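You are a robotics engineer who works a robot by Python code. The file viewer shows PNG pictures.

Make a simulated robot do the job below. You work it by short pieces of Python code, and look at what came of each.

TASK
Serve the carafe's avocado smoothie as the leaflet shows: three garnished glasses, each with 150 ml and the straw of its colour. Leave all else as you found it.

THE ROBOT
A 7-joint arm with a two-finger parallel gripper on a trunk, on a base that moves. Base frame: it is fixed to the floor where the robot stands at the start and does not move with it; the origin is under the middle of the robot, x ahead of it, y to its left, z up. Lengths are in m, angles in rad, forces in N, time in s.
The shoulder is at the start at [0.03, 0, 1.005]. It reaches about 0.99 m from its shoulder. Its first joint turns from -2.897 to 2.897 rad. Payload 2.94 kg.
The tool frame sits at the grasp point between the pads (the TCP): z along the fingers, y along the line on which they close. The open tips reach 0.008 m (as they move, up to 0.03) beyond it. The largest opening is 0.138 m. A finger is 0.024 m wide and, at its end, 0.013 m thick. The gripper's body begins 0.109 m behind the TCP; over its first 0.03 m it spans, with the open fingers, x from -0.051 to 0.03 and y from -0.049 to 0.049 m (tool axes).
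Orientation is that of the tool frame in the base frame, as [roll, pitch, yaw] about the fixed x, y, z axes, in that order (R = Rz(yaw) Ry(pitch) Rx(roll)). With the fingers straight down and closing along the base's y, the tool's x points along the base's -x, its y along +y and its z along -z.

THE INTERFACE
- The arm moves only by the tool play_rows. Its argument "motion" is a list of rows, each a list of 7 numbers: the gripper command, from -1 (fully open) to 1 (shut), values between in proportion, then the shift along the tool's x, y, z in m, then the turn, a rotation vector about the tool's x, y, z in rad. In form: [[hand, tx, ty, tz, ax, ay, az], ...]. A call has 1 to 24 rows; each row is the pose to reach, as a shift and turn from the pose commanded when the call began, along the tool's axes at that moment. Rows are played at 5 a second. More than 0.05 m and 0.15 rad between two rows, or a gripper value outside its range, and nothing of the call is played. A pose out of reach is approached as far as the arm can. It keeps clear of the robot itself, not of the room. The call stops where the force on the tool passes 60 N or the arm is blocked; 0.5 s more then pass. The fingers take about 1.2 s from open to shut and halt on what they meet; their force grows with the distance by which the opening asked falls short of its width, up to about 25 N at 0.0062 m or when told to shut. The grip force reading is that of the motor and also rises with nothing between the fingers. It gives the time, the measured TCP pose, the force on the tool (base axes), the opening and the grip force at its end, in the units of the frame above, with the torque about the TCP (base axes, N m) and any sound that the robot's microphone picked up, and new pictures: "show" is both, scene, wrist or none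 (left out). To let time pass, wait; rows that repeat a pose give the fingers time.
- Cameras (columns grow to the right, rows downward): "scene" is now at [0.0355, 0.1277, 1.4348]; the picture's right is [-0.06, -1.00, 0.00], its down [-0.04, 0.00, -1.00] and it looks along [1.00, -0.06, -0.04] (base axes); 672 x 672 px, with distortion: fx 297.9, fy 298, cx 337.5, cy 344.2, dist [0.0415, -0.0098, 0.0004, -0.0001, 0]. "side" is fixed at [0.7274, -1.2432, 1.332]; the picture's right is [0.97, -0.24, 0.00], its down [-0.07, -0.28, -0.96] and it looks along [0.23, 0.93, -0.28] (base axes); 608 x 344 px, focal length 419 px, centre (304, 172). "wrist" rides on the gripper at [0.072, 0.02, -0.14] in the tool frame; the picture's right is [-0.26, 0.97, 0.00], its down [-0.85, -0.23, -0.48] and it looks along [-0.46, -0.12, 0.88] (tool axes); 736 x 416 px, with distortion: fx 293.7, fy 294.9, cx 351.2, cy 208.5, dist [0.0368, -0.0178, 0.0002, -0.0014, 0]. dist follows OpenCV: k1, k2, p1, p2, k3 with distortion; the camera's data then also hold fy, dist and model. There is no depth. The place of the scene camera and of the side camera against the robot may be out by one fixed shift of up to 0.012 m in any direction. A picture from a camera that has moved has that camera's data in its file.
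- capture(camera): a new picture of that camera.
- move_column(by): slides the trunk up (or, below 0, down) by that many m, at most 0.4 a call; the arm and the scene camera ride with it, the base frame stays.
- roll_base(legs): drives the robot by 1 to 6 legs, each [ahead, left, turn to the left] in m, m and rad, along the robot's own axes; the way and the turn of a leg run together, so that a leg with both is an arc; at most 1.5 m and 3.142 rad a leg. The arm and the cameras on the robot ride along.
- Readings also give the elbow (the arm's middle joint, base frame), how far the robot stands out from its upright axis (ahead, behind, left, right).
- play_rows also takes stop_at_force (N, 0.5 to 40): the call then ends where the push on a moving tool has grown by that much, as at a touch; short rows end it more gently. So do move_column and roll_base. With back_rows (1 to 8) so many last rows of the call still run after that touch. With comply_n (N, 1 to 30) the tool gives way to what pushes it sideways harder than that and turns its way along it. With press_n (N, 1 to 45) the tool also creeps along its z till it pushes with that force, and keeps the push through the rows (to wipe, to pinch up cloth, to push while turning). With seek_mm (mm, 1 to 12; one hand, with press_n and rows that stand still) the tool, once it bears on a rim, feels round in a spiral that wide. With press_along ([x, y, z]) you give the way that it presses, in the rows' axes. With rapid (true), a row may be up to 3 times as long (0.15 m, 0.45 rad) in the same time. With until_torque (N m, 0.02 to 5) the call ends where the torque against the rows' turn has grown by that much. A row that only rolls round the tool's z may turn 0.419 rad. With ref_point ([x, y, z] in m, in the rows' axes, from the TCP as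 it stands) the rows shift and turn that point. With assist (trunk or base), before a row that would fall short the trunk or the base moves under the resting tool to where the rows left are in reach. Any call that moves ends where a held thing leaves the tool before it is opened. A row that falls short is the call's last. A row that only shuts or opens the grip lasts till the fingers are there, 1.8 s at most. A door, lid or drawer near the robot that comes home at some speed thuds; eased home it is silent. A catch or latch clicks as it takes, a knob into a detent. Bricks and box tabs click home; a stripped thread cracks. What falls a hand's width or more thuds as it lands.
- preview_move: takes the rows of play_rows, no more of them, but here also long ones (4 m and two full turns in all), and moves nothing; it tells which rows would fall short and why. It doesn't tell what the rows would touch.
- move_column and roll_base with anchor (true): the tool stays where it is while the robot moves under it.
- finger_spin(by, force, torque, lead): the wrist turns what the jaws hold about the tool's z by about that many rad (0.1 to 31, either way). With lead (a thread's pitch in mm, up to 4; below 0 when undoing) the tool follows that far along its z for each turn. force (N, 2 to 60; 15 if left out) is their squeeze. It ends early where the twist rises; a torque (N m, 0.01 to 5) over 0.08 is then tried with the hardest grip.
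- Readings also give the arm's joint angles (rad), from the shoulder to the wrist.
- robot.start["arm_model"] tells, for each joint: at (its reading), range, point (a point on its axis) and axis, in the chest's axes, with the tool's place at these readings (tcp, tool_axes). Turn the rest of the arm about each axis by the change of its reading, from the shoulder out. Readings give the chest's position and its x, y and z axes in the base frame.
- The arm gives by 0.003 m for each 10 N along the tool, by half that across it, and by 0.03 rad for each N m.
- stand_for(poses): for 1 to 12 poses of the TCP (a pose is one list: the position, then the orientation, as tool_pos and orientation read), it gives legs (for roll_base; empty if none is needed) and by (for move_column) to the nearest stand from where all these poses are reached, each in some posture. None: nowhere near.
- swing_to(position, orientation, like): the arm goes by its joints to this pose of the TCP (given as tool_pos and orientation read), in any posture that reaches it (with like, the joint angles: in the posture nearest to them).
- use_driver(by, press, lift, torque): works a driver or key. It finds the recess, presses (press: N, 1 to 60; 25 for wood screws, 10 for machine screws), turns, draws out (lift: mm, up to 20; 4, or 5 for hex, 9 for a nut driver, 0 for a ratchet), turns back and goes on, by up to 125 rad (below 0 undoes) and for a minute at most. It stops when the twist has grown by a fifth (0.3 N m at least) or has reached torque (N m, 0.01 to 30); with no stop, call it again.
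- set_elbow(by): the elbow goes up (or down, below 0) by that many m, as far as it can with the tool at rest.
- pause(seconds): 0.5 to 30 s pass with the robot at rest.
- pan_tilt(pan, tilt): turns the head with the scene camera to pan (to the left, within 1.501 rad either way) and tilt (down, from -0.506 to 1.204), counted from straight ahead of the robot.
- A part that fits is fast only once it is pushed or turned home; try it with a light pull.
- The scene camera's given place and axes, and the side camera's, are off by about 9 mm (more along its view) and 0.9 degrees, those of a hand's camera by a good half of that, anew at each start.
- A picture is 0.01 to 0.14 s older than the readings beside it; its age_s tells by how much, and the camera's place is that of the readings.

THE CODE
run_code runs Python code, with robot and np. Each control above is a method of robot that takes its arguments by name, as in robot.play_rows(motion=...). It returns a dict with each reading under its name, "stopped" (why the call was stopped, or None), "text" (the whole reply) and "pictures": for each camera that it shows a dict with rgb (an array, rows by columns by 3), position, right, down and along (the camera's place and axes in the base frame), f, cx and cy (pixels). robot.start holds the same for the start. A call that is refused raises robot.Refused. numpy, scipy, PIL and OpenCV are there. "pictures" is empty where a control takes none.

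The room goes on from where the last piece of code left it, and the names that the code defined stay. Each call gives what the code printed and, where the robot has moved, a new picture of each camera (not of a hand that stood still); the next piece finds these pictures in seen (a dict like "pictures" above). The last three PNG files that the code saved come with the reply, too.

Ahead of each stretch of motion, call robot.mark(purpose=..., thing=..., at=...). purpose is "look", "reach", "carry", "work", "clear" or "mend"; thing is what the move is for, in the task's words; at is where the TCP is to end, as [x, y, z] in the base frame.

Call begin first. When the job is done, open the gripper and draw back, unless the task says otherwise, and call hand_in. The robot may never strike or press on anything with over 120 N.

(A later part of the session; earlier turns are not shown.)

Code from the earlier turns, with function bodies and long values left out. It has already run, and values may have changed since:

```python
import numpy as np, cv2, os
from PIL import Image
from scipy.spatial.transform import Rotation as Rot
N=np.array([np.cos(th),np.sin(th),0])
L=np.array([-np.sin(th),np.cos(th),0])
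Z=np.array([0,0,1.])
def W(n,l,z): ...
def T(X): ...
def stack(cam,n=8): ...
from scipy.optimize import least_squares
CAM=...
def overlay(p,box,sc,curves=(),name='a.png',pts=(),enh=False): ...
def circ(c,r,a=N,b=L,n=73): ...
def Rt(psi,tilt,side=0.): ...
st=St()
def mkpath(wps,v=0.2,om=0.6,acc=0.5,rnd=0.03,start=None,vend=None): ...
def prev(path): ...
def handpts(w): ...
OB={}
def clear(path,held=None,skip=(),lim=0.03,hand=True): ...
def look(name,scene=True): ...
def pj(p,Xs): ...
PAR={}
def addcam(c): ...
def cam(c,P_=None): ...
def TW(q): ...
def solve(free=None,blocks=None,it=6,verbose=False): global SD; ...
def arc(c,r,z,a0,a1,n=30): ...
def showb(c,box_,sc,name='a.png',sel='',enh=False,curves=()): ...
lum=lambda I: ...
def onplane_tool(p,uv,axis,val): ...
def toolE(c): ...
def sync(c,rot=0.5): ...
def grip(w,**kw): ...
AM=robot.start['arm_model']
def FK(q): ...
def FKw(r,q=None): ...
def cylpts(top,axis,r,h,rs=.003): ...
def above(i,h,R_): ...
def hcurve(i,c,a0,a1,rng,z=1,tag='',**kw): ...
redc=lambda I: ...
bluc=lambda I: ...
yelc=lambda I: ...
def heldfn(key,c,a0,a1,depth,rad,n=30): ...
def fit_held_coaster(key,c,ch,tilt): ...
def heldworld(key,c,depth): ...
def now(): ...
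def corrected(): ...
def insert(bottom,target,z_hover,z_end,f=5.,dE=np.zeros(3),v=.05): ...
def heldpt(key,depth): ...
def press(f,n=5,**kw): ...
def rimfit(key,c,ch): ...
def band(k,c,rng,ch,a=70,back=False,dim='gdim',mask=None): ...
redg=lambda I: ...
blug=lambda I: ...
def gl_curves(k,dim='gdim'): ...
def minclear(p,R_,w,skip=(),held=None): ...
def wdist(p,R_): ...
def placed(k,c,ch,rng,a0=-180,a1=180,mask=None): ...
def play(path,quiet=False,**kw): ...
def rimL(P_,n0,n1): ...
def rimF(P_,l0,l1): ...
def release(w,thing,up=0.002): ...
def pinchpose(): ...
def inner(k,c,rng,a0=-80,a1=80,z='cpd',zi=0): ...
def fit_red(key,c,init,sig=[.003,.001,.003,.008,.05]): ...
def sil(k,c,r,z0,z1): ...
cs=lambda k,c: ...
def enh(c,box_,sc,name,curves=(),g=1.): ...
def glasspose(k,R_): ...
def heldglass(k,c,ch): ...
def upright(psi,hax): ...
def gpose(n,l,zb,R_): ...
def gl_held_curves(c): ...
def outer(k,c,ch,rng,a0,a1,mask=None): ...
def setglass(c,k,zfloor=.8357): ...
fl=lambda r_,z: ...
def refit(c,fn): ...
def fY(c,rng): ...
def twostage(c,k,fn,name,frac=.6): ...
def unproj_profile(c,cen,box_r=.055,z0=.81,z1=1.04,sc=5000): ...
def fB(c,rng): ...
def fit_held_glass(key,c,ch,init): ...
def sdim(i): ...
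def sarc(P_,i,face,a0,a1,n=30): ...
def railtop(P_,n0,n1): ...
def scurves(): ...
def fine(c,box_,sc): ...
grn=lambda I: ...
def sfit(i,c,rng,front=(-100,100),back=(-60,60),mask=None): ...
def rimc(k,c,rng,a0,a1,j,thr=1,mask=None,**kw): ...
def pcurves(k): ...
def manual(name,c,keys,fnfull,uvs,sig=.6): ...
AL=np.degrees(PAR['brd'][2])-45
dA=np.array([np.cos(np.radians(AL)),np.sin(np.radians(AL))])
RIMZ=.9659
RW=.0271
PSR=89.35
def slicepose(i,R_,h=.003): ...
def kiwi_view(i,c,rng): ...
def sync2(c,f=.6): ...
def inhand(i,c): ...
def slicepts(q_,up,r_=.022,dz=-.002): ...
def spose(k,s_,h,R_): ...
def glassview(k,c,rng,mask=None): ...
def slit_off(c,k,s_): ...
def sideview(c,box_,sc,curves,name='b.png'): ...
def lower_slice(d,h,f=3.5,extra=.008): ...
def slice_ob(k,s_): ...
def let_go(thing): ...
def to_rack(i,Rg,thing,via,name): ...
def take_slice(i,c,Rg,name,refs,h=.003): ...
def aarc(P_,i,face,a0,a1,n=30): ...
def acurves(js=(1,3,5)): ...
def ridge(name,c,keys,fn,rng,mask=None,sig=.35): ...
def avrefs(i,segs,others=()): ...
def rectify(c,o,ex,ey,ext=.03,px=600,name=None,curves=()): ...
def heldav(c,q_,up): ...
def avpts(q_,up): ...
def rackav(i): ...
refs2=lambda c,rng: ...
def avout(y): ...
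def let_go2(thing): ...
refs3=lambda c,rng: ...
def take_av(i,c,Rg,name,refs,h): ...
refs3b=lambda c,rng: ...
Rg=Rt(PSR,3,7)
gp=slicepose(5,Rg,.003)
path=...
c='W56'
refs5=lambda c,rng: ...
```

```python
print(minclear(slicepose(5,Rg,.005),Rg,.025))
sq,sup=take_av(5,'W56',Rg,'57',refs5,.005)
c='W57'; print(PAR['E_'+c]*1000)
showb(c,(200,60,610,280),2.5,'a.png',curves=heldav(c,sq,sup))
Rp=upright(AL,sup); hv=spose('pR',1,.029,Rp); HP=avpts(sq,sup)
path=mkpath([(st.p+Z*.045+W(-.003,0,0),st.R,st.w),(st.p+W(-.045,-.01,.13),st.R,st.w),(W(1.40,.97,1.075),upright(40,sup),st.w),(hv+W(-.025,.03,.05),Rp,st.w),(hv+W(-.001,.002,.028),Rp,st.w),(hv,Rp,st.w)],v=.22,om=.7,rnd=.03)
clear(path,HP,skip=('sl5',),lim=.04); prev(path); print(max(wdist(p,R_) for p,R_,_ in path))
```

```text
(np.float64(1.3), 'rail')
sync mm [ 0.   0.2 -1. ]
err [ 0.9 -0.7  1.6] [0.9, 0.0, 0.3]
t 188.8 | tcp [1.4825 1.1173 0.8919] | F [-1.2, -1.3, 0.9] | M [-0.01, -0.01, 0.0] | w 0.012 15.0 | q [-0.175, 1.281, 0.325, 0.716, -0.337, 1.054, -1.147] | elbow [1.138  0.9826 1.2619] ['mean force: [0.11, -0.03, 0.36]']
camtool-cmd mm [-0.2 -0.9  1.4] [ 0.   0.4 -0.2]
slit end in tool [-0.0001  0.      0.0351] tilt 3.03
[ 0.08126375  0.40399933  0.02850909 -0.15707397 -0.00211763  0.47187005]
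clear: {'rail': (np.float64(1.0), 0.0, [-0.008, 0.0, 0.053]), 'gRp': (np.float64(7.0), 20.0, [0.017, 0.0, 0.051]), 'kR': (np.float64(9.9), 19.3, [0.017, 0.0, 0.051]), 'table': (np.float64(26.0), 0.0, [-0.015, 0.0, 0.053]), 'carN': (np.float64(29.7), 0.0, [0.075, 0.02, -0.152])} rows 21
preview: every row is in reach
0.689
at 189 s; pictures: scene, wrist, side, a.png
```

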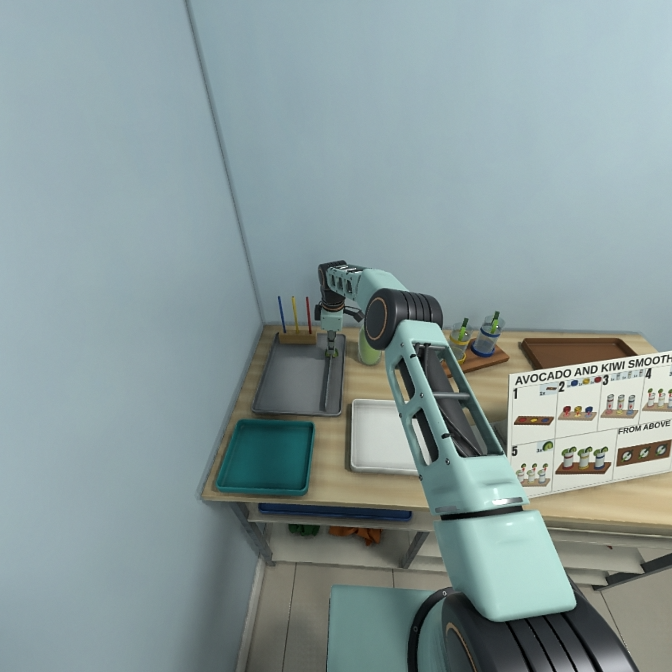

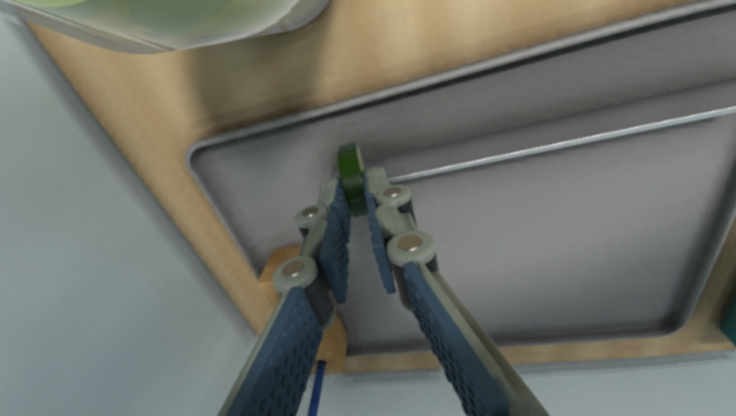

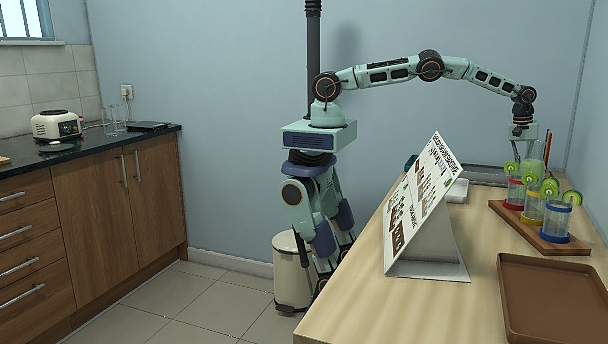

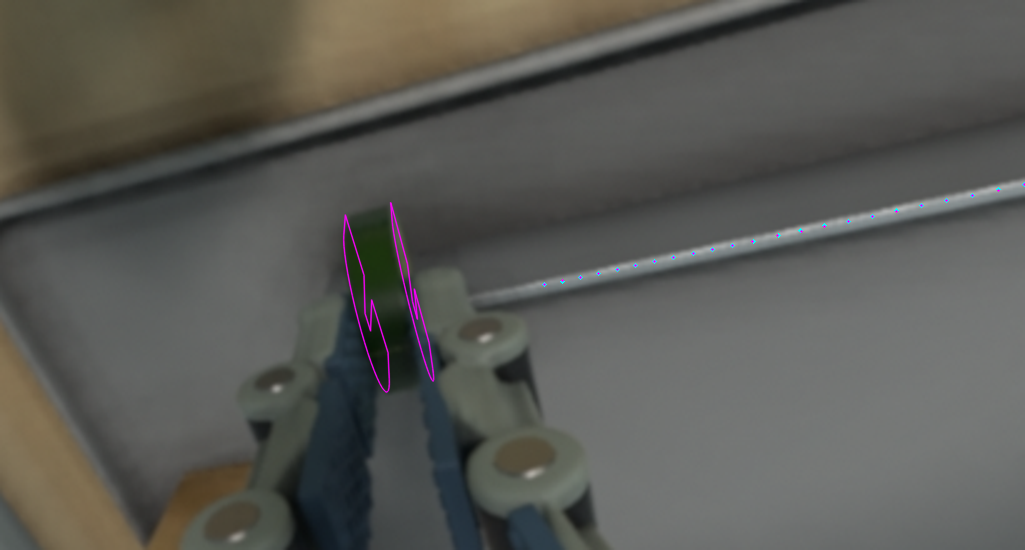

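```python
robot.mark(purpose='carry',thing='avocado slice',at=list(spose('pR',1,0,Rp)))
r=play(path); del OB['sl5']
w_,s_=look('58'); c='W58'; addcam(c)
for rng in(3,1.5): glassview('pR',c,rng); solve(['E_'+c])
print(PAR['E_'+c]*1000); d,h=slit_off(c,'pR',1)
showb(c,(250,20,470,240),4,'a.png',curves=heldav(c,sq,sup)+pcurves('pR'))
sideview(c,(490,135,570,235),6,heldav(c,sq,sup)+pcurves('pR'))
```

```text
t 193.5 | tcp [1.4731 0.8119 1.0295] | F [0.9, -0.2, 0.1] | M [0.01, -0.02, 0.0] | w 0.012 15.2 | q [0.112, 1.026, -0.065, 0.778, 0.042, 1.286, 0.25] | elbow [1.1177 0.8696 1.3495] []
camtool-cmd mm [-1.8  0.1 -0.4] [-0.03  0.02  0.15]
[-0.61162741  0.62520452  0.27555913 -0.07290896 -0.4437105  -0.14860427]
slit end [1.4732 0.8099 0.9946] needed: radial(along dA) 1.3, tangential 1.5 mm; height 28.7; lean deg [0.  0.1]
at 193 s; pictures: scene, wrist, side, a.png, b.png
```

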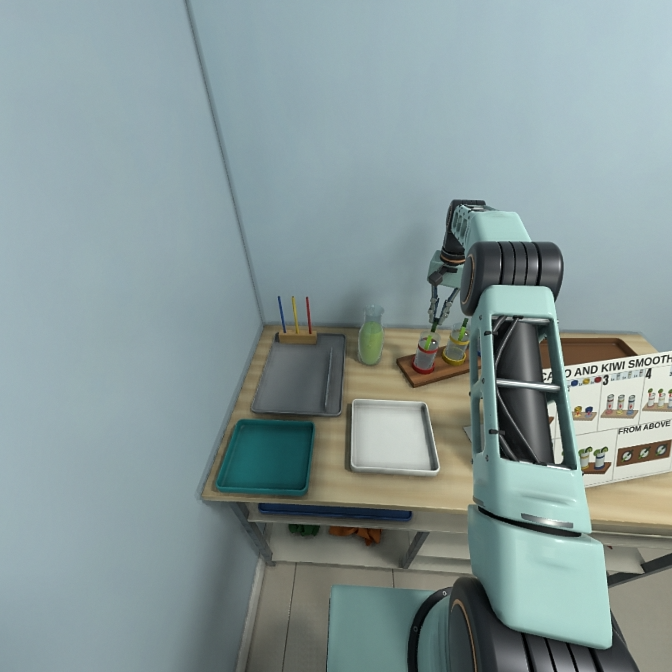

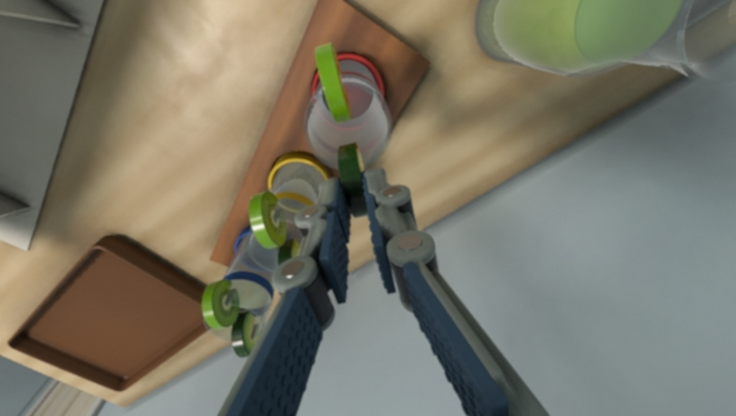

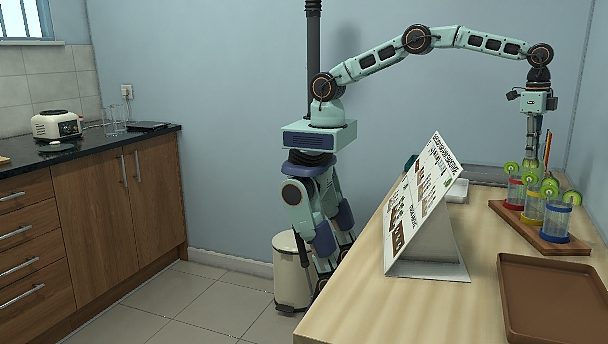

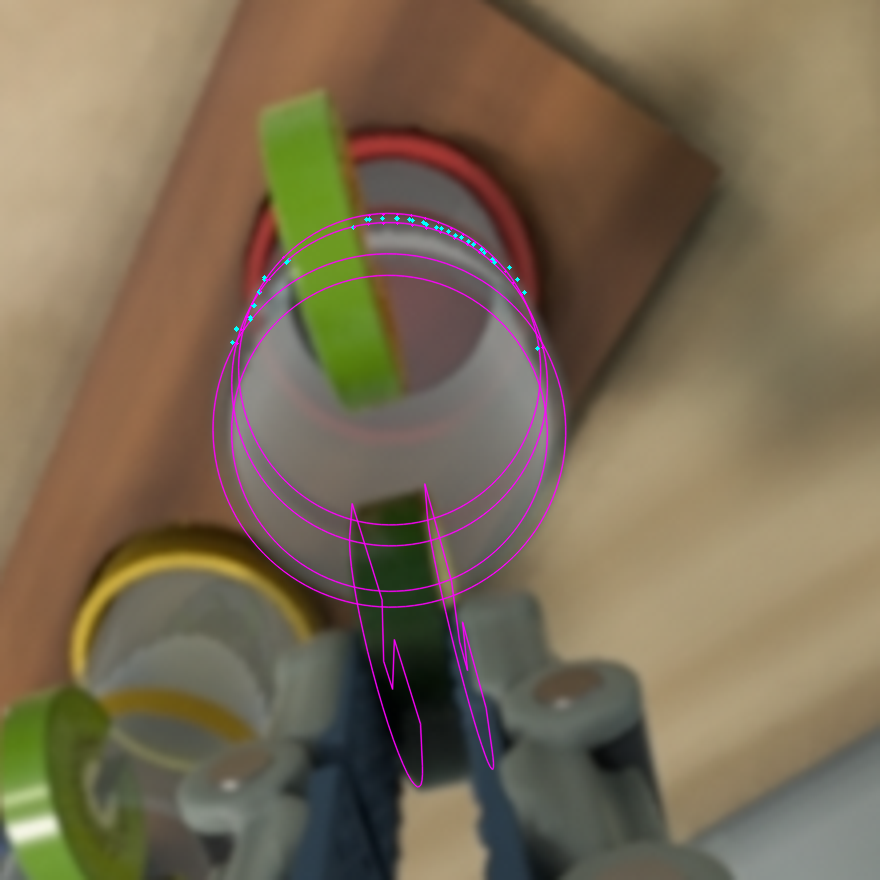

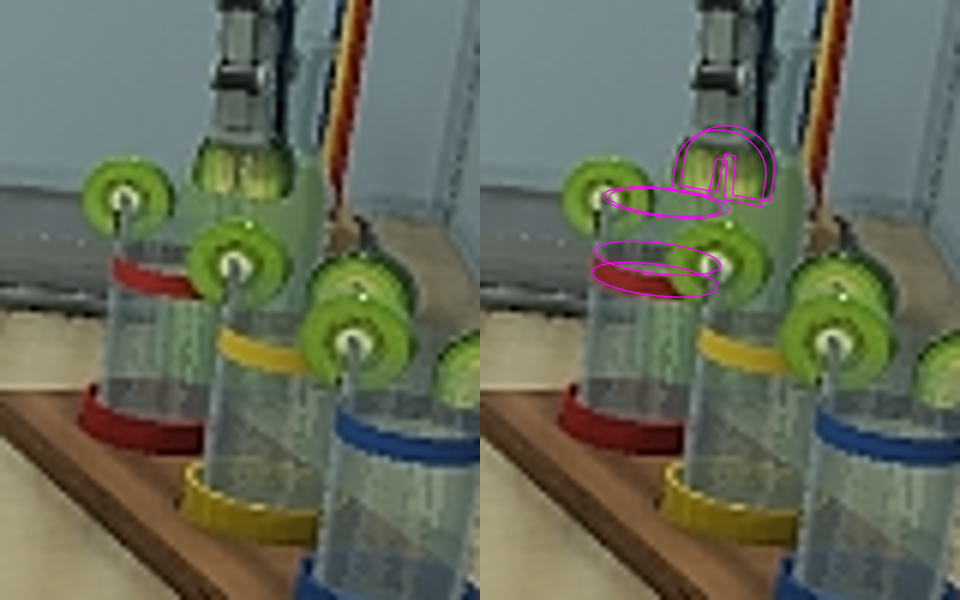

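```python
r=lower_slice(d*.1,h)
w_,s_=look('59',False); c='W59'; addcam(c)
d,h=slit_off(c,'pR',1)
overlay(cam(c),(250,40,470,260),4,heldav(c,sq,sup)+pcurves('pR'),'a.png')
sideview(c,(490,135,570,235),6,heldav(c,sq,sup)+pcurves('pR'))
```

```text
!! stopped in row 10: the force on the tool changed by as much as was asked; the commanded pose now lies on the row's line, as far along as the tool got
t 196.0 | tcp [1.4725 0.8124 0.9993] | F [-0.2, -0.6, 0.4] | M [-0.02, -0.02, 0.0] | w 0.012 14.9 | q [0.112, 1.054, -0.065, 0.815, 0.044, 1.22, 0.25] | elbow [1.1195 0.8688 1.3388] []
slit end [1.474  0.8104 0.9625] over rim mm -3.4
camtool-cmd mm [0. 0. 0.] [-0.13 -0.04  0.11]
slit end [1.474  0.8104 0.9625] needed: radial(along dA) 0.7, tangential 0.7 mm; height -3.4; lean deg [-0.   0.1]
at 196 s; pictures: scene, wrist, side, a.png, b.png
```

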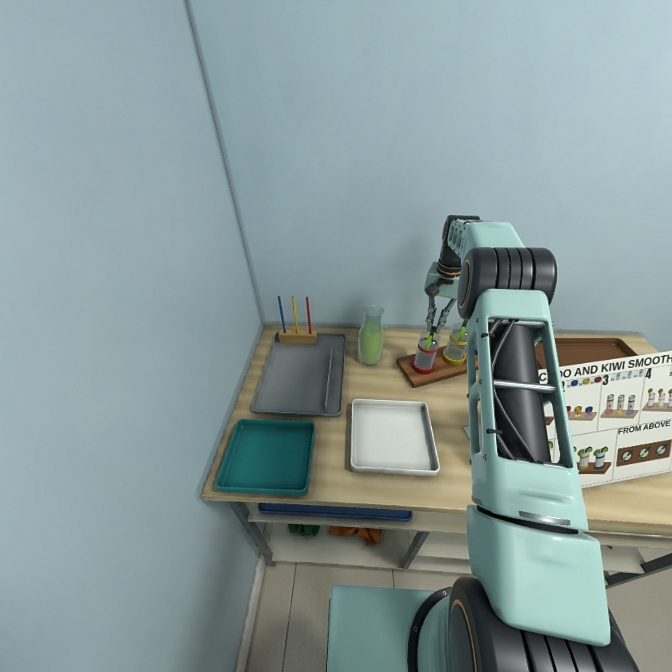

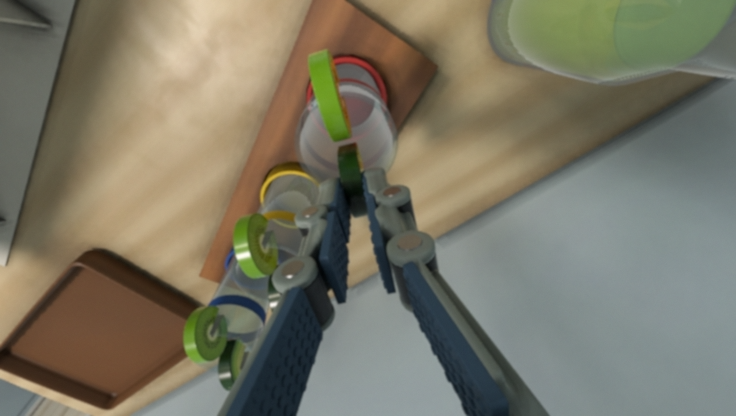

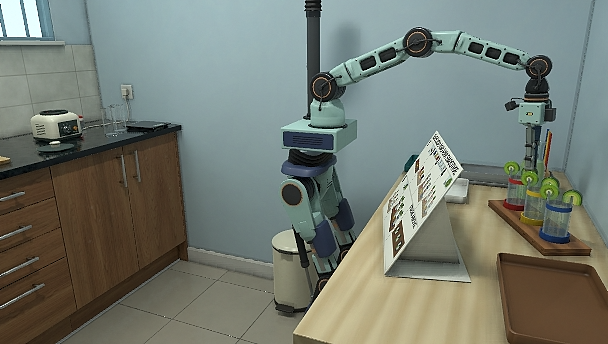

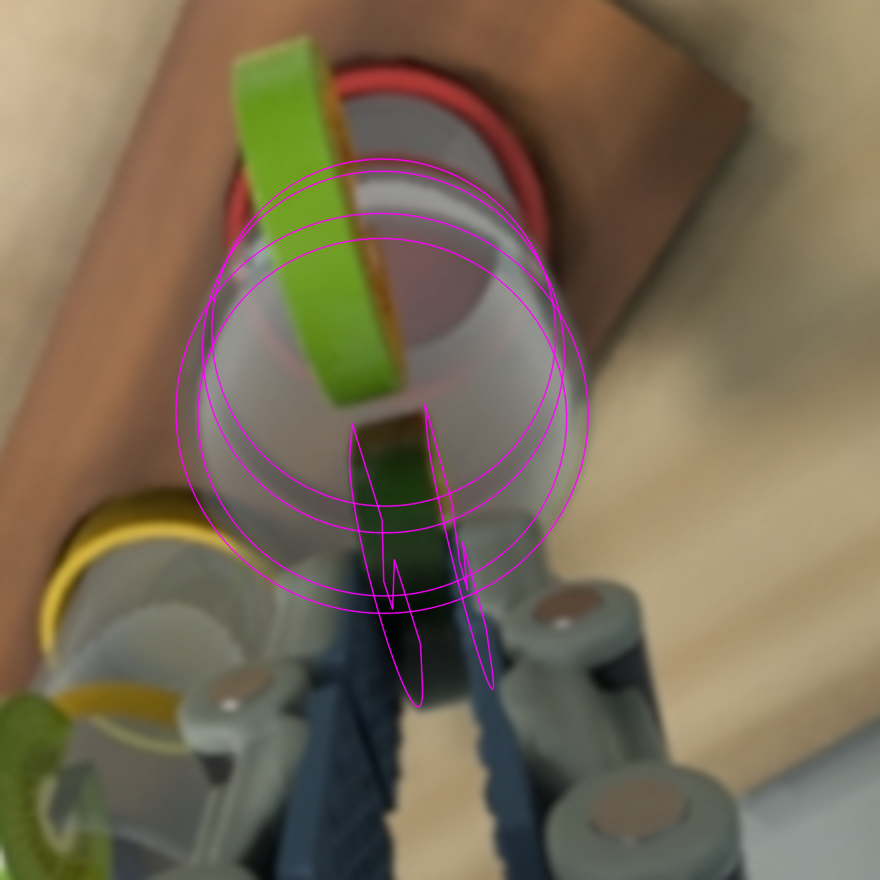

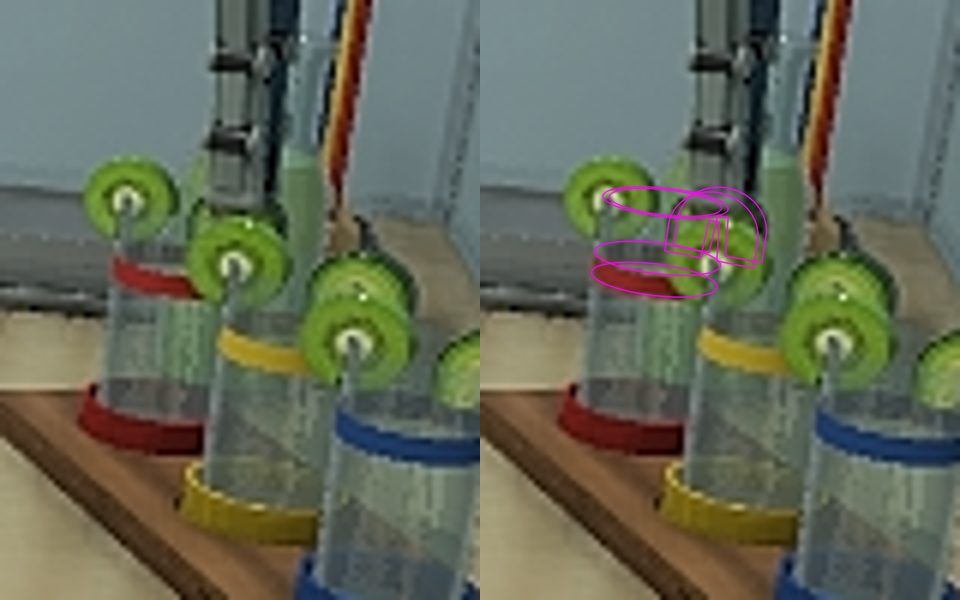

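```python
let_go2('avocado slice'); OB['aR']=slice_ob('pR',1)
print(st.r['width'],st.r['contact_force'])
w_,s_=look('60'); addcam('W60'); addcam('S60')
print({k:OB[k] for k in['leaflet','wallB','car','carN','white','board','kB','aB']})
print([j['range'] for j in robot.start['arm_model']['joints']] if 'joints' in robot.start['arm_model'] else robot.start['arm_model'])
cc=W(1.4995,.989,.92); L_=[]
for k in CAM:
    if CAM[k][0]=='wrist':
        p=cam(k) if 'E_'+k in PAR else None
        if p is None: continue
        q=pj(p,np.array([W(1.4995,.989,.821),W(1.4995,.989,1.02)])); 
        if (q>0).all() and (q<[736,416]).all() and (cc-p['position'])@np.array(p['along'])>0: L_.append((k,q.round().tolist(),T(p['position']).round(2).tolist()))
print(L_)
```

```text
0.0175 [0.0, -0.4, 0.3]
camtool-cmd mm [-1.1  0.2  0.6] [-0.09 -0.06  0.29]
{'leaflet': ('p', <scipy.spatial._ckdtree.cKDTree object at 0x7ff46c17be60>), 'wallB': ('b', 1.8225, 1.0, 0.1775, 1.0, 0, 3, 0), 'car': ('c', 1.4995, 0.989, 0.04, 0.821, 0.96), 'carN': ('c', 1.4995, 0.989, 0.031, 0.821, 1.02), 'white': ('b', 1.1975, 0.9425, 0.10250000000000004, 0.10750000000000004, 0.825, 0.853, 0), 'board': ('b', 1.4925, 0.718, 0.058499999999999996, 0.17399999999999993, 0.821, 0.8374, 22.1), 'kB': ('b', np.float64(1.5054306363131849), np.float64(0.6265490804368653), np.float64(0.02200000000000002), np.float64(0.005499999999999949), 0.9419, 0.9859, np.float64(-23.112316681005947)), 'aB': ('b', np.float64(1.5552803891212026), np.float64(0.60527369219177), np.float64(0.02200000000000002), np.float64(0.005499999999999949), 0.9419, 0.9829, np.float64(-23.112316681005947))}
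{'at': [0.62238, -0.04346, 0.31015, 1.78617, 0.01344, 1.39696, -0.31486], 'range': [[-2.86234, 2.86234], [-1.46608, 2.05949], [-2.56563, 2.56563], [0.03491, 2.56563], [-2.86234, 2.86234], [-2.00713, 2.00713], [-3.00197, 3.00197]], 'point': [[0.03, 0.0, -0.14], [0.03, 0.0, 0.0], [0.0262, 0.0027, 0.1079], [0.0498, -0.0014, 0.3611], [0.1605, -0.0369, 0.3754], [0.3834, -0.1095, 0.3342], [0.3834, -0.1095, 0.2642]], 'axis': [[0.0, 0.0, -1.0], [0.583, 0.8124, 0.0], [-0.0353, 0.0253, 0.9991], [0.3074, 0.9515, -0.0133], [0.9365, -0.305, -0.1731], [0.3097, 0.9508, 0.0], [0.0, 0.0, -1.0]], 'slides': [False, False, False, False, False, False, False], 'tcp': [0.3834, -0.1095, 0.0622], 'tool_axes': [[-1.0, 0.0, 0.0], [0.0, 1.0, 0.0], [0.0, 0.0, -1.0]]}
[('W2', [[474.0, 231.0], [518.0, 296.0]], [1.07, 0.82, 1.39]), ('W22', [[155.0, 168.0], [81.0, 384.0]], [1.27, 1.18, 1.06]), ('W47', [[513.0, 70.0], [718.0, 131.0]], [1.36, 0.88, 1.15])]
at 197 s; pictures: scene, wrist, side
```

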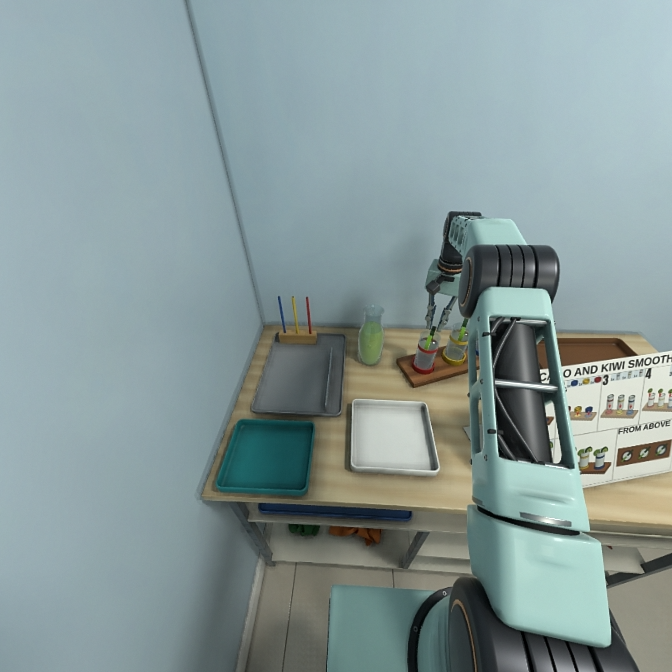

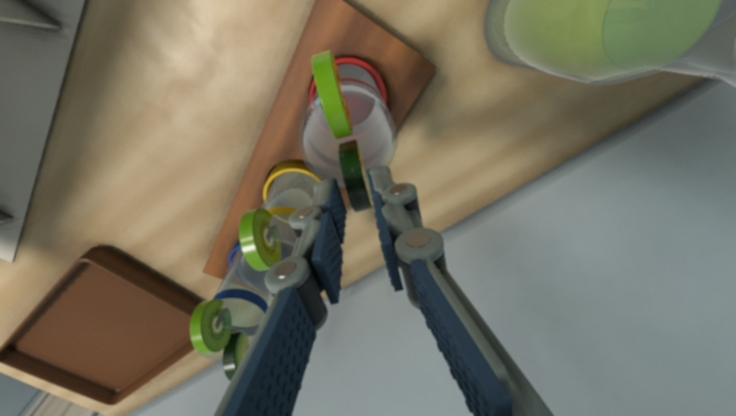

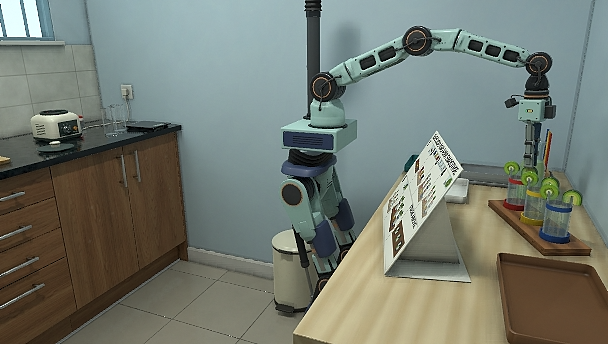

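```python
CAR=np.array([1.4995,.989])
PROF=np.array([[.0395,0],[.0395,.112],[.026,.146],[.026,.179],[.0305,.1985]])
def carcurves(o=None,a=Z,prof=None,extra=()):
    o=W(*CAR,.821) if o is None else o; prof=PROF if prof is None else prof
    e1=np.cross(a,[1,0,0]); e1/=np.linalg.norm(e1); e2=np.cross(a,e1)
    return [circ(o+a*h,r_,e1,e2) for r_,h in list(prof)+list(extra)]
a=overlay(cam('W47'),(470,0,736,240),3.5,carcurves(extra=[(.031,.131)]),None); b=overlay(cam('W47'),(470,0,736,240),3.5,[],None,enh=True)
Image.fromarray(np.hstack([b,a])).save('a.png')
a=overlay(cam('W22'),(10,130,230,416),3.5,carcurves(extra=[(.031,.131)]),None); b=overlay(cam('W22'),(10,130,230,416),3.5,[],None,enh=True)
Image.fromarray(np.hstack([b,a])).save('b.png')
D_=OB['leaflet'][1].data; print(D_.min(0),D_.max(0),len(D_))
a=overlay(cam('W58'),(0,0,200,280),3,[],None,pts=[TW(D_[D_[:,0]>1.2][::3])]); 
p_=dict(cam('D')); p_['rgb']=stack('side',4)['rgb']; b=overlay(p_,(370,120,490,288),5,[],None,pts=[TW(D_[::7])])
Image.fromarray(np.hstack([a,b])).save('c.png')
```

```text
[1.056  0.2926 0.8245] [1.3417  0.74467 1.0877 ] 8000
at 197 s; pictures: a.png, b.png, c.png
```

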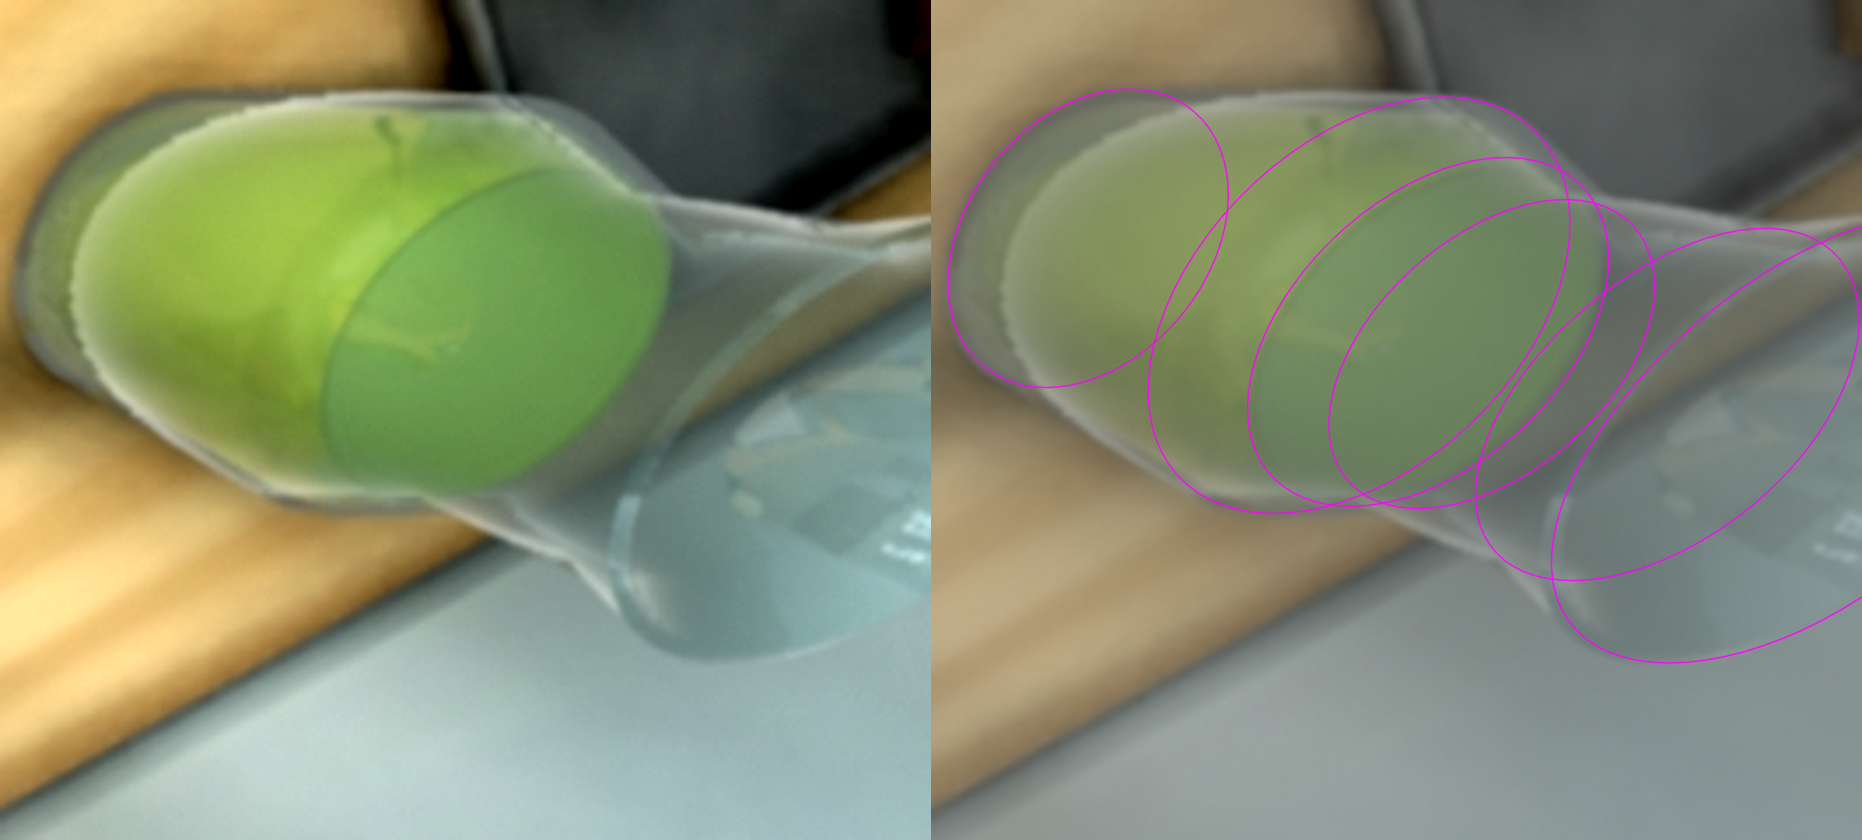

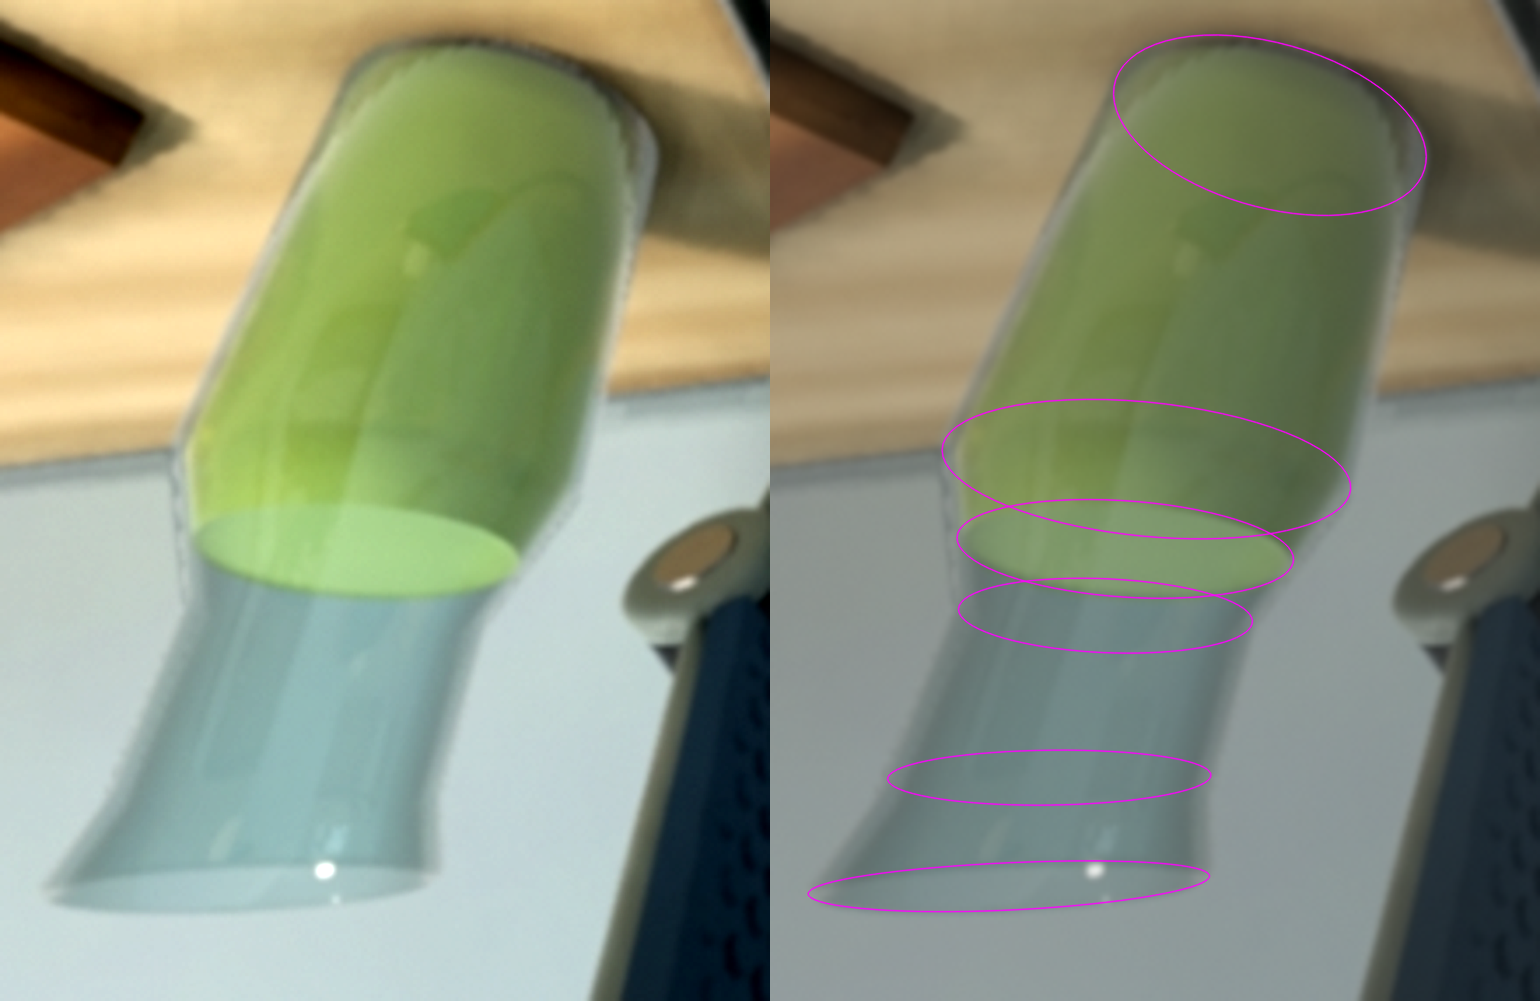

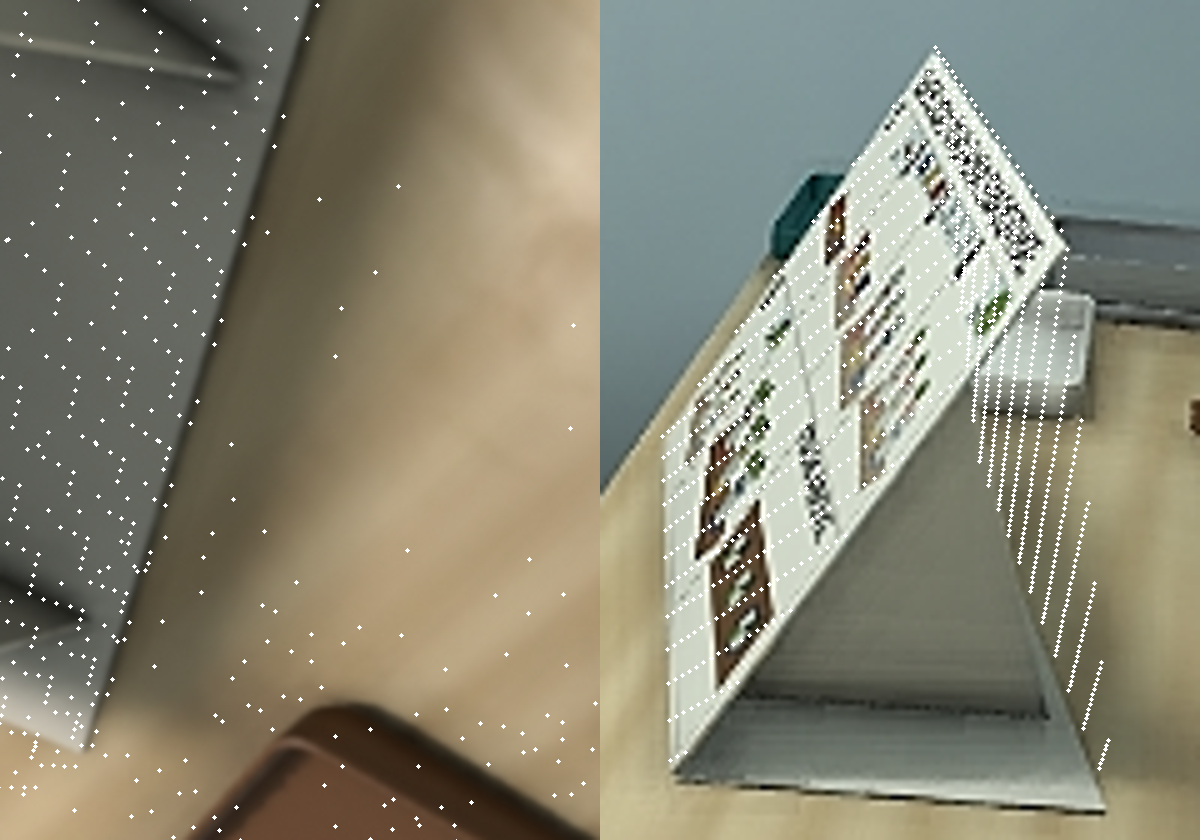

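```python
HI=np.array([.005,.112,.146,.179,.1985]); RI=np.array([.0368,.0368,.0235,.0235,.028])
hh=np.arange(.00525,.1985,.0005); rr_=np.interp(hh,HI,RI)
def vol_at(theta,lev):
    """carafe frame: x toward pour side; height of point = h cos - x sin ; volume (ml), com (x,h) below lev"""
    th=np.radians(theta); s_=max(np.sin(th),1e-9); x0=np.clip((hh*np.cos(th)-lev)/s_/rr_,-1,1)
    A=rr_**2*(np.arccos(x0)-x0*np.sqrt(1-x0**2)); Mx=2/3*rr_**3*(1-x0**2)**1.5
    V=A.sum()*.0005; return V*1e6,Mx.sum()*.0005/max(V,1e-12),(A*hh).sum()*.0005/max(V,1e-12)
def keeps(theta,barrier=True):
    th=np.radians(theta); z=HI*np.cos(th)-RI*np.sin(th); return vol_at(theta,z[2:].max() if barrier else z[-1])[0]
V0=vol_at(0,.131)[0]; print('V0',V0,'full',vol_at(0,.1985)[0])
for th in range(48,104,3):
    t_=np.radians(th); print(th,round(keeps(th)),round(keeps(th,False)),np.round(vol_at(th,HI[-1]*np.cos(t_)-RI[-1]*np.sin(t_))[1:],3))
```

```text
V0 520.8362603896804 full 651.8753809312383
48 592 592 [0.    0.076]
51 585 585 [0.001 0.075]
54 575 575 [0.001 0.074]
57 561 561 [0.001 0.073]
60 543 543 [0.002 0.071]
63 520 520 [0.002 0.069]
66 490 490 [0.003 0.066]
69 451 451 [0.005 0.064]
72 399 399 [0.007 0.061]
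75 335 335 [0.011 0.06 ]
78 271 267 [0.015 0.059]
81 214 200 [0.019 0.058]
84 160 137 [0.023 0.058]
87 109 80 [0.027 0.059]
90 64 33 [0.031 0.063]
93 38 4 [0.035 0.092]
96 21 0 [0. 0.]
99 14 0 [0. 0.]
102 13 0 [0. 0.]
at 197 s; pictures: none, as the robot has not moved
```

```python
def hd(a): a=np.radians(a); return N*np.cos(a)+L*np.sin(a)
class Hold: pass
def mkhold(tau,hg,zt=.008):
    H=Hold(); R_=Rt(0,tau); H.ax=R_.T@Z; H.o=np.array([0,0,zt])-H.ax*hg; return H   # H.o: carafe bottom centre in tool
def carpts(H):
    e1=np.cross(H.ax,[0,1,0]); e1/=np.linalg.norm(e1); e2=np.cross(H.ax,e1); out=[]
    for h_ in list(np.arange(.002,.197,.006))+[.1965]:
        r_=np.interp(h_,PROF[:,1],PROF[:,0])-.002
        out+=[list(H.o+H.ax*h_+r_*(np.cos(t)*e1+np.sin(t)*e2))+[.002] for t in np.linspace(0,2*np.pi,36,endpoint=False)]
    return np.array(out)
def pourpose(H,lip,phi,beta,th):
    p=hd(phi); Q=Rot.from_rotvec(np.cross(Z,p)*np.radians(th)).as_matrix(); R_=Q@upright(phi-beta,H.ax)
    a=Q@Z; x=Q@p; o=lip-.0305*x-.1985*a
    return o-R_@H.o,R_
def lipof(k,phi,dist=.018,up=.009): return W(*PAR[k],RIMZ+up)-hd(phi)*dist
def camfor(p,R_):
    c0=cam('W60'); t0,R0=toolE('W60'); c_=dict(c0); M=R_@R0.T
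    c_['position']=p+M@(np.array(c0['position'])-t0)
    for k in('right','down','along'): c_[k]=M@np.array(c0[k])
    return c_
def IK(p,R_,q0,r=None):
    r=r or st.r; q0=np.array(q0)
    def f(q):
        t,Rm,_=FKw(r,q); return np.r_[(t-p)*10,Rot.from_matrix(Rm@R_.T).as_rotvec()*3,(q-q0)*.02*np.array([1,1,3,1,1,1,1])]
    rg=np.array(AM['range']); return least_squares(f,np.clip(q0,rg[:,0]+1e-3,rg[:,1]-1e-3),bounds=(rg[:,0],rg[:,1])).x
def sketch(H,p,R_,k,cc=None):
    cc=cc or camfor(p,R_); im=np.full(cc['rgb'].shape,200,np.uint8)
    def dots(X,col,rad):
        X=X[(X-cc['position'])@np.array(cc['along'])>.02]
        for u in pj(cc,X):
            if abs(u).max()<2000: cv2.circle(im,(int(u[0]),int(u[1])),rad,col,-1)
    for z,col in((.845,(0,0,0)),(.917,(0,160,0)),(RIMZ,(0,0,255))): dots(arc(PAR[k],.0256,z,0,360,100),col,1)
    C=carpts(H); dots(p+C[:,:3]@R_.T,(255,0,0),1); Hh=handpts(.079); Hh=Hh[Hh[:,2]>-.12]; dots(p+Hh[:,:3]@R_.T,(60,60,60),2)
    return im
ims=[]
for tau in(55,65):
    row=[]
    for beta in(30,45,60):
        H=mkhold(tau,.08); C=carpts(H); s_=''
        for k,ths in(('pB',(55,63,74)),('pY',(66,81)),('pR',(74,90))):
            for th in ths:
                p,R_=pourpose(H,lipof(k,62),62,beta,th); q=IK(p,R_,st.r['joint angles'])
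                s_+=' |%s %d d%.2f q56(%.1f,%.1f) %s'%(k,th,wdist(p,R_),q[4],q[5],minclear(p,R_,.079,skip=('car','carN','g'+k[1]+'p','k'+k[1],'a'+k[1]),held=C))
        print(tau,beta,s_.replace('np.float64',''))
        p,R_=pourpose(H,lipof('pY',62),62,beta,79); row.append(sketch(H,p,R_,'pY'))
    ims.append(np.hstack(row))
Image.fromarray(np.vstack(ims)).save('a.png')
```

```text
55 30  |pB 55 d0.68 q56(-0.1,0.7) ((33.5), 'table') |pB 63 d0.68 q56(-0.3,0.7) ((56.5), 'table') |pB 74 d0.68 q56(-0.5,0.8) ((84.8), 'gYp') |pY 66 d0.60 q56(-0.5,0.6) ((5.0), 'kB') |pY 81 d0.61 q56(-0.8,0.8) ((4.9), 'kB') |pR 74 d0.55 q56(-0.8,0.7) ((8.8), 'kY') |pR 90 d0.57 q56(-0.9,0.9) ((11.3), 'kY')
55 45  |pB 55 d0.63 q56(-0.4,0.3) ((33.6), 'table') |pB 63 d0.63 q56(-0.6,0.4) ((56.6), 'table') |pB 74 d0.63 q56(-0.9,0.5) ((73.8), 'leaflet') |pY 66 d0.56 q56(-1.1,0.4) ((4.8), 'kB') |pY 81 d0.57 q56(-1.2,0.6) ((4.6), 'kB') |pR 74 d0.51 q56(-1.3,0.6) ((8.9), 'kY') |pR 90 d0.53 q56(-1.3,0.9) ((11.4), 'kY')
55 60  |pB 55 d0.60 q56(-0.4,-0.0) ((33.5), 'table') |pB 63 d0.60 q56(-1.7,0.3) ((45.5), 'leaflet') |pB 74 d0.60 q56(-1.6,0.5) ((57.0), 'leaflet') |pY 66 d0.53 q56(-1.9,0.5) ((5.0), 'kB') |pY 81 d0.54 q56(-1.7,0.7) ((4.9), 'kB') |pR 74 d0.48 q56(-1.7,0.8) ((8.8), 'kY') |pR 90 d0.50 q56(-1.6,1.0) ((11.3), 'kY')
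65 30  |pB 55 d0.67 q56(0.2,0.6) ((33.5), 'table') |pB 63 d0.67 q56(-0.0,0.6) ((55.9), 'leaflet') |pB 74 d0.67 q56(-0.3,0.7) ((76.3), 'leaflet') |pY 66 d0.58 q56(-0.3,0.4) ((5.0), 'kB') |pY 81 d0.59 q56(-0.6,0.6) ((4.9), 'kB') |pR 74 d0.52 q56(-0.7,0.4) ((8.8), 'kY') |pR 90 d0.54 q56(-0.9,0.7) ((11.3), 'kY')
65 45  |pB 55 d0.62 q56(-0.3,0.2) ((26.2), 'leaflet') |pB 63 d0.61 q56(-0.5,0.2) ((35.7), 'leaflet') |pB 74 d0.61 q56(-0.8,0.3) ((51.8), 'leaflet') |pY 66 d0.54 q56(-0.7,0.0) ((4.8), 'kB') |pY 81 d0.54 q56(-1.4,0.4) ((4.6), 'kB') |pR 74 d0.47 q56(-1.7,0.4) ((8.9), 'kY') |pR 90 d0.49 q56(-1.4,0.7) ((11.4), 'kY')
65 60  |pB 55 d0.58 q56(-0.2,-0.2) ((7.4), 'leaflet') |pB 63 d0.58 q56(-0.0,-0.2) ((22.9), 'leaflet') |pB 74 d0.58 q56(-2.2,0.4) ((34.7), 'leaflet') |pY 66 d0.50 q56(-2.4,0.5) ((5.0), 'kB') |pY 81 d0.51 q56(-2.1,0.6) ((4.9), 'kB') |pR 74 d0.45 q56(1.0,-0.6) ((8.0), 'leaflet') |pR 90 d0.46 q56(-1.9,0.9) ((11.3), 'kY')
at 197 s; pictures: none, as the robot has not moved
```

```python
Image.fromarray(np.vstack(ims)).resize((1472,555)).save('a.png')
H=mkhold(60,.08); C=carpts(H)
for phi in(56,52,48):
  for beta in(25,35):
    s_=''
    for k,ths in(('pB',(55,63,74)),('pY',(66,81)),('pR',(74,90))):
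        for th in ths:
            p,R_=pourpose(H,lipof(k,phi),phi,beta,th); q=IK(p,R_,st.r['joint angles'])
            s_+=' |%s %d d%.2f q56(%.1f,%.1f) %s'%(k,th,wdist(p,R_),q[4],q[5],minclear(p,R_,.079,skip=('car','carN','g'+k[1]+'p','k'+k[1],'a'+k[1]),held=C))
    print(phi,beta,s_.replace('np.float64',''))
    print('   own:',[(th,minclear(*pourpose(H,lipof('pB',phi),phi,beta,th),.079,skip=[o for o in OB if o not in(kk,)],held=C)) for th in(50,63,74,90) for kk in('gBp','kB')].__repr__().replace('np.float64',''))
```

```text
56 25  |pB 55 d0.68 q56(0.0,0.8) ((33.6), 'table') |pB 63 d0.68 q56(-0.1,0.8) ((56.6), 'table') |pB 74 d0.69 q56(-0.3,0.9) ((81.7), 'gYp') |pY 66 d0.60 q56(-0.4,0.6) ((13.9), 'kB') |pY 81 d0.62 q56(-0.6,0.8) ((13.7), 'kB') |pR 74 d0.55 q56(-0.6,0.7) ((17.9), 'kY') |pR 90 d0.58 q56(-0.8,1.0) ((19.5), 'kY')
   own: [(50, ((3.7), 'gBp')), (50, ((12.5), 'kB')), (63, ((6.3), 'gBp')), (63, ((12.0), 'kB')), (74, ((8.5), 'gBp')), (74, ((11.1), 'kB')), (90, ((9.6), 'gBp')), (90, ((8.4), 'kB'))]
56 35  |pB 55 d0.64 q56(-0.1,0.5) ((33.6), 'table') |pB 63 d0.64 q56(-0.3,0.5) ((53.5), 'leaflet') |pB 74 d0.65 q56(-0.6,0.6) ((74.4), 'leaflet') |pY 66 d0.57 q56(-0.6,0.4) ((13.9), 'kB') |pY 81 d0.59 q56(-0.8,0.7) ((13.7), 'kB') |pR 74 d0.52 q56(-0.9,0.6) ((17.9), 'kY') |pR 90 d0.55 q56(-1.0,0.9) ((19.5), 'kY')
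   own: [(50, ((3.7), 'gBp')), (50, ((12.5), 'kB')), (63, ((6.3), 'gBp')), (63, ((12.0), 'kB')), (74, ((8.5), 'gBp')), (74, ((11.1), 'kB')), (90, ((9.6), 'gBp')), (90, ((8.4), 'kB'))]
52 25  |pB 55 d0.67 q56(-0.0,0.7) ((33.6), 'table') |pB 63 d0.67 q56(-0.2,0.8) ((56.6), 'table') |pB 74 d0.68 q56(-0.4,0.9) ((74.0), 'leaflet') |pY 66 d0.60 q56(-0.4,0.6) ((18.6), 'kB') |pY 81 d0.62 q56(-0.6,0.9) ((19.9), 'kB') |pR 74 d0.55 q56(-0.6,0.7) ((22.5), 'kY') |pR 90 d0.58 q56(-0.7,1.0) ((25.2), 'kY')
   own: [(50, ((3.7), 'gBp')), (50, ((11.5), 'kB')), (63, ((6.3), 'gBp')), (63, ((10.8), 'kB')), (74, ((8.5), 'gBp')), (74, ((9.5), 'kB')), (90, ((9.6), 'gBp')), (90, ((6.6), 'kB'))]
52 35  |pB 55 d0.63 q56(-0.2,0.4) ((33.6), 'table') |pB 63 d0.64 q56(-0.4,0.5) ((51.3), 'leaflet') |pB 74 d0.65 q56(-0.6,0.7) ((73.1), 'leaflet') |pY 66 d0.57 q56(-0.7,0.5) ((18.6), 'kB') |pY 81 d0.59 q56(-0.8,0.7) ((19.9), 'kB') |pR 74 d0.52 q56(-0.9,0.6) ((22.5), 'kY') |pR 90 d0.56 q56(-0.9,0.9) ((25.2), 'kY')
   own: [(50, ((3.7), 'gBp')), (50, ((11.5), 'kB')), (63, ((6.3), 'gBp')), (63, ((10.8), 'kB')), (74, ((8.5), 'gBp')), (74, ((9.5), 'kB')), (90, ((9.6), 'gBp')), (90, ((6.6), 'kB'))]
48 25  |pB 55 d0.66 q56(-0.1,0.7) ((33.6), 'table') |pB 63 d0.67 q56(-0.2,0.8) ((56.6), 'table') |pB 74 d0.68 q56(-0.4,0.9) ((67.1), 'leaflet') |pY 66 d0.59 q56(-0.4,0.6) ((22.9), 'kB') |pY 81 d0.62 q56(-0.6,0.9) ((24.5), 'kB') |pR 74 d0.55 q56(-0.6,0.7) ((26.8), 'kY') |pR 90 d0.59 q56(-0.7,1.1) ((29.6), 'kY')
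   own: [(50, ((3.7), 'gBp')), (50, ((10.2), 'kB')), (63, ((6.3), 'gBp')), (63, ((9.2), 'kB')), (74, ((8.5), 'gBp')), (74, ((7.7), 'kB')), (90, ((9.6), 'gBp')), (90, ((4.9), 'kB'))]
48 35  |pB 55 d0.63 q56(-0.3,0.4) ((33.6), 'table') |pB 63 d0.63 q56(-0.4,0.5) ((50.2), 'leaflet') |pB 74 d0.65 q56(-0.6,0.7) ((67.1), 'leaflet') |pY 66 d0.56 q56(-0.7,0.5) ((22.9), 'kB') |pY 81 d0.59 q56(-0.8,0.8) ((24.5), 'kB') |pR 74 d0.52 q56(-0.9,0.7) ((26.8), 'kY') |pR 90 d0.56 q56(-0.9,1.0) ((29.6), 'kY')
   own: [(50, ((3.7), 'gBp')), (50, ((10.2), 'kB')), (63, ((6.3), 'gBp')), (63, ((9.2), 'kB')), (74, ((8.5), 'gBp')), (74, ((7.7), 'kB')), (90, ((9.6), 'gBp')), (90, ((4.9), 'kB'))]
at 197 s; pictures: a.png
```

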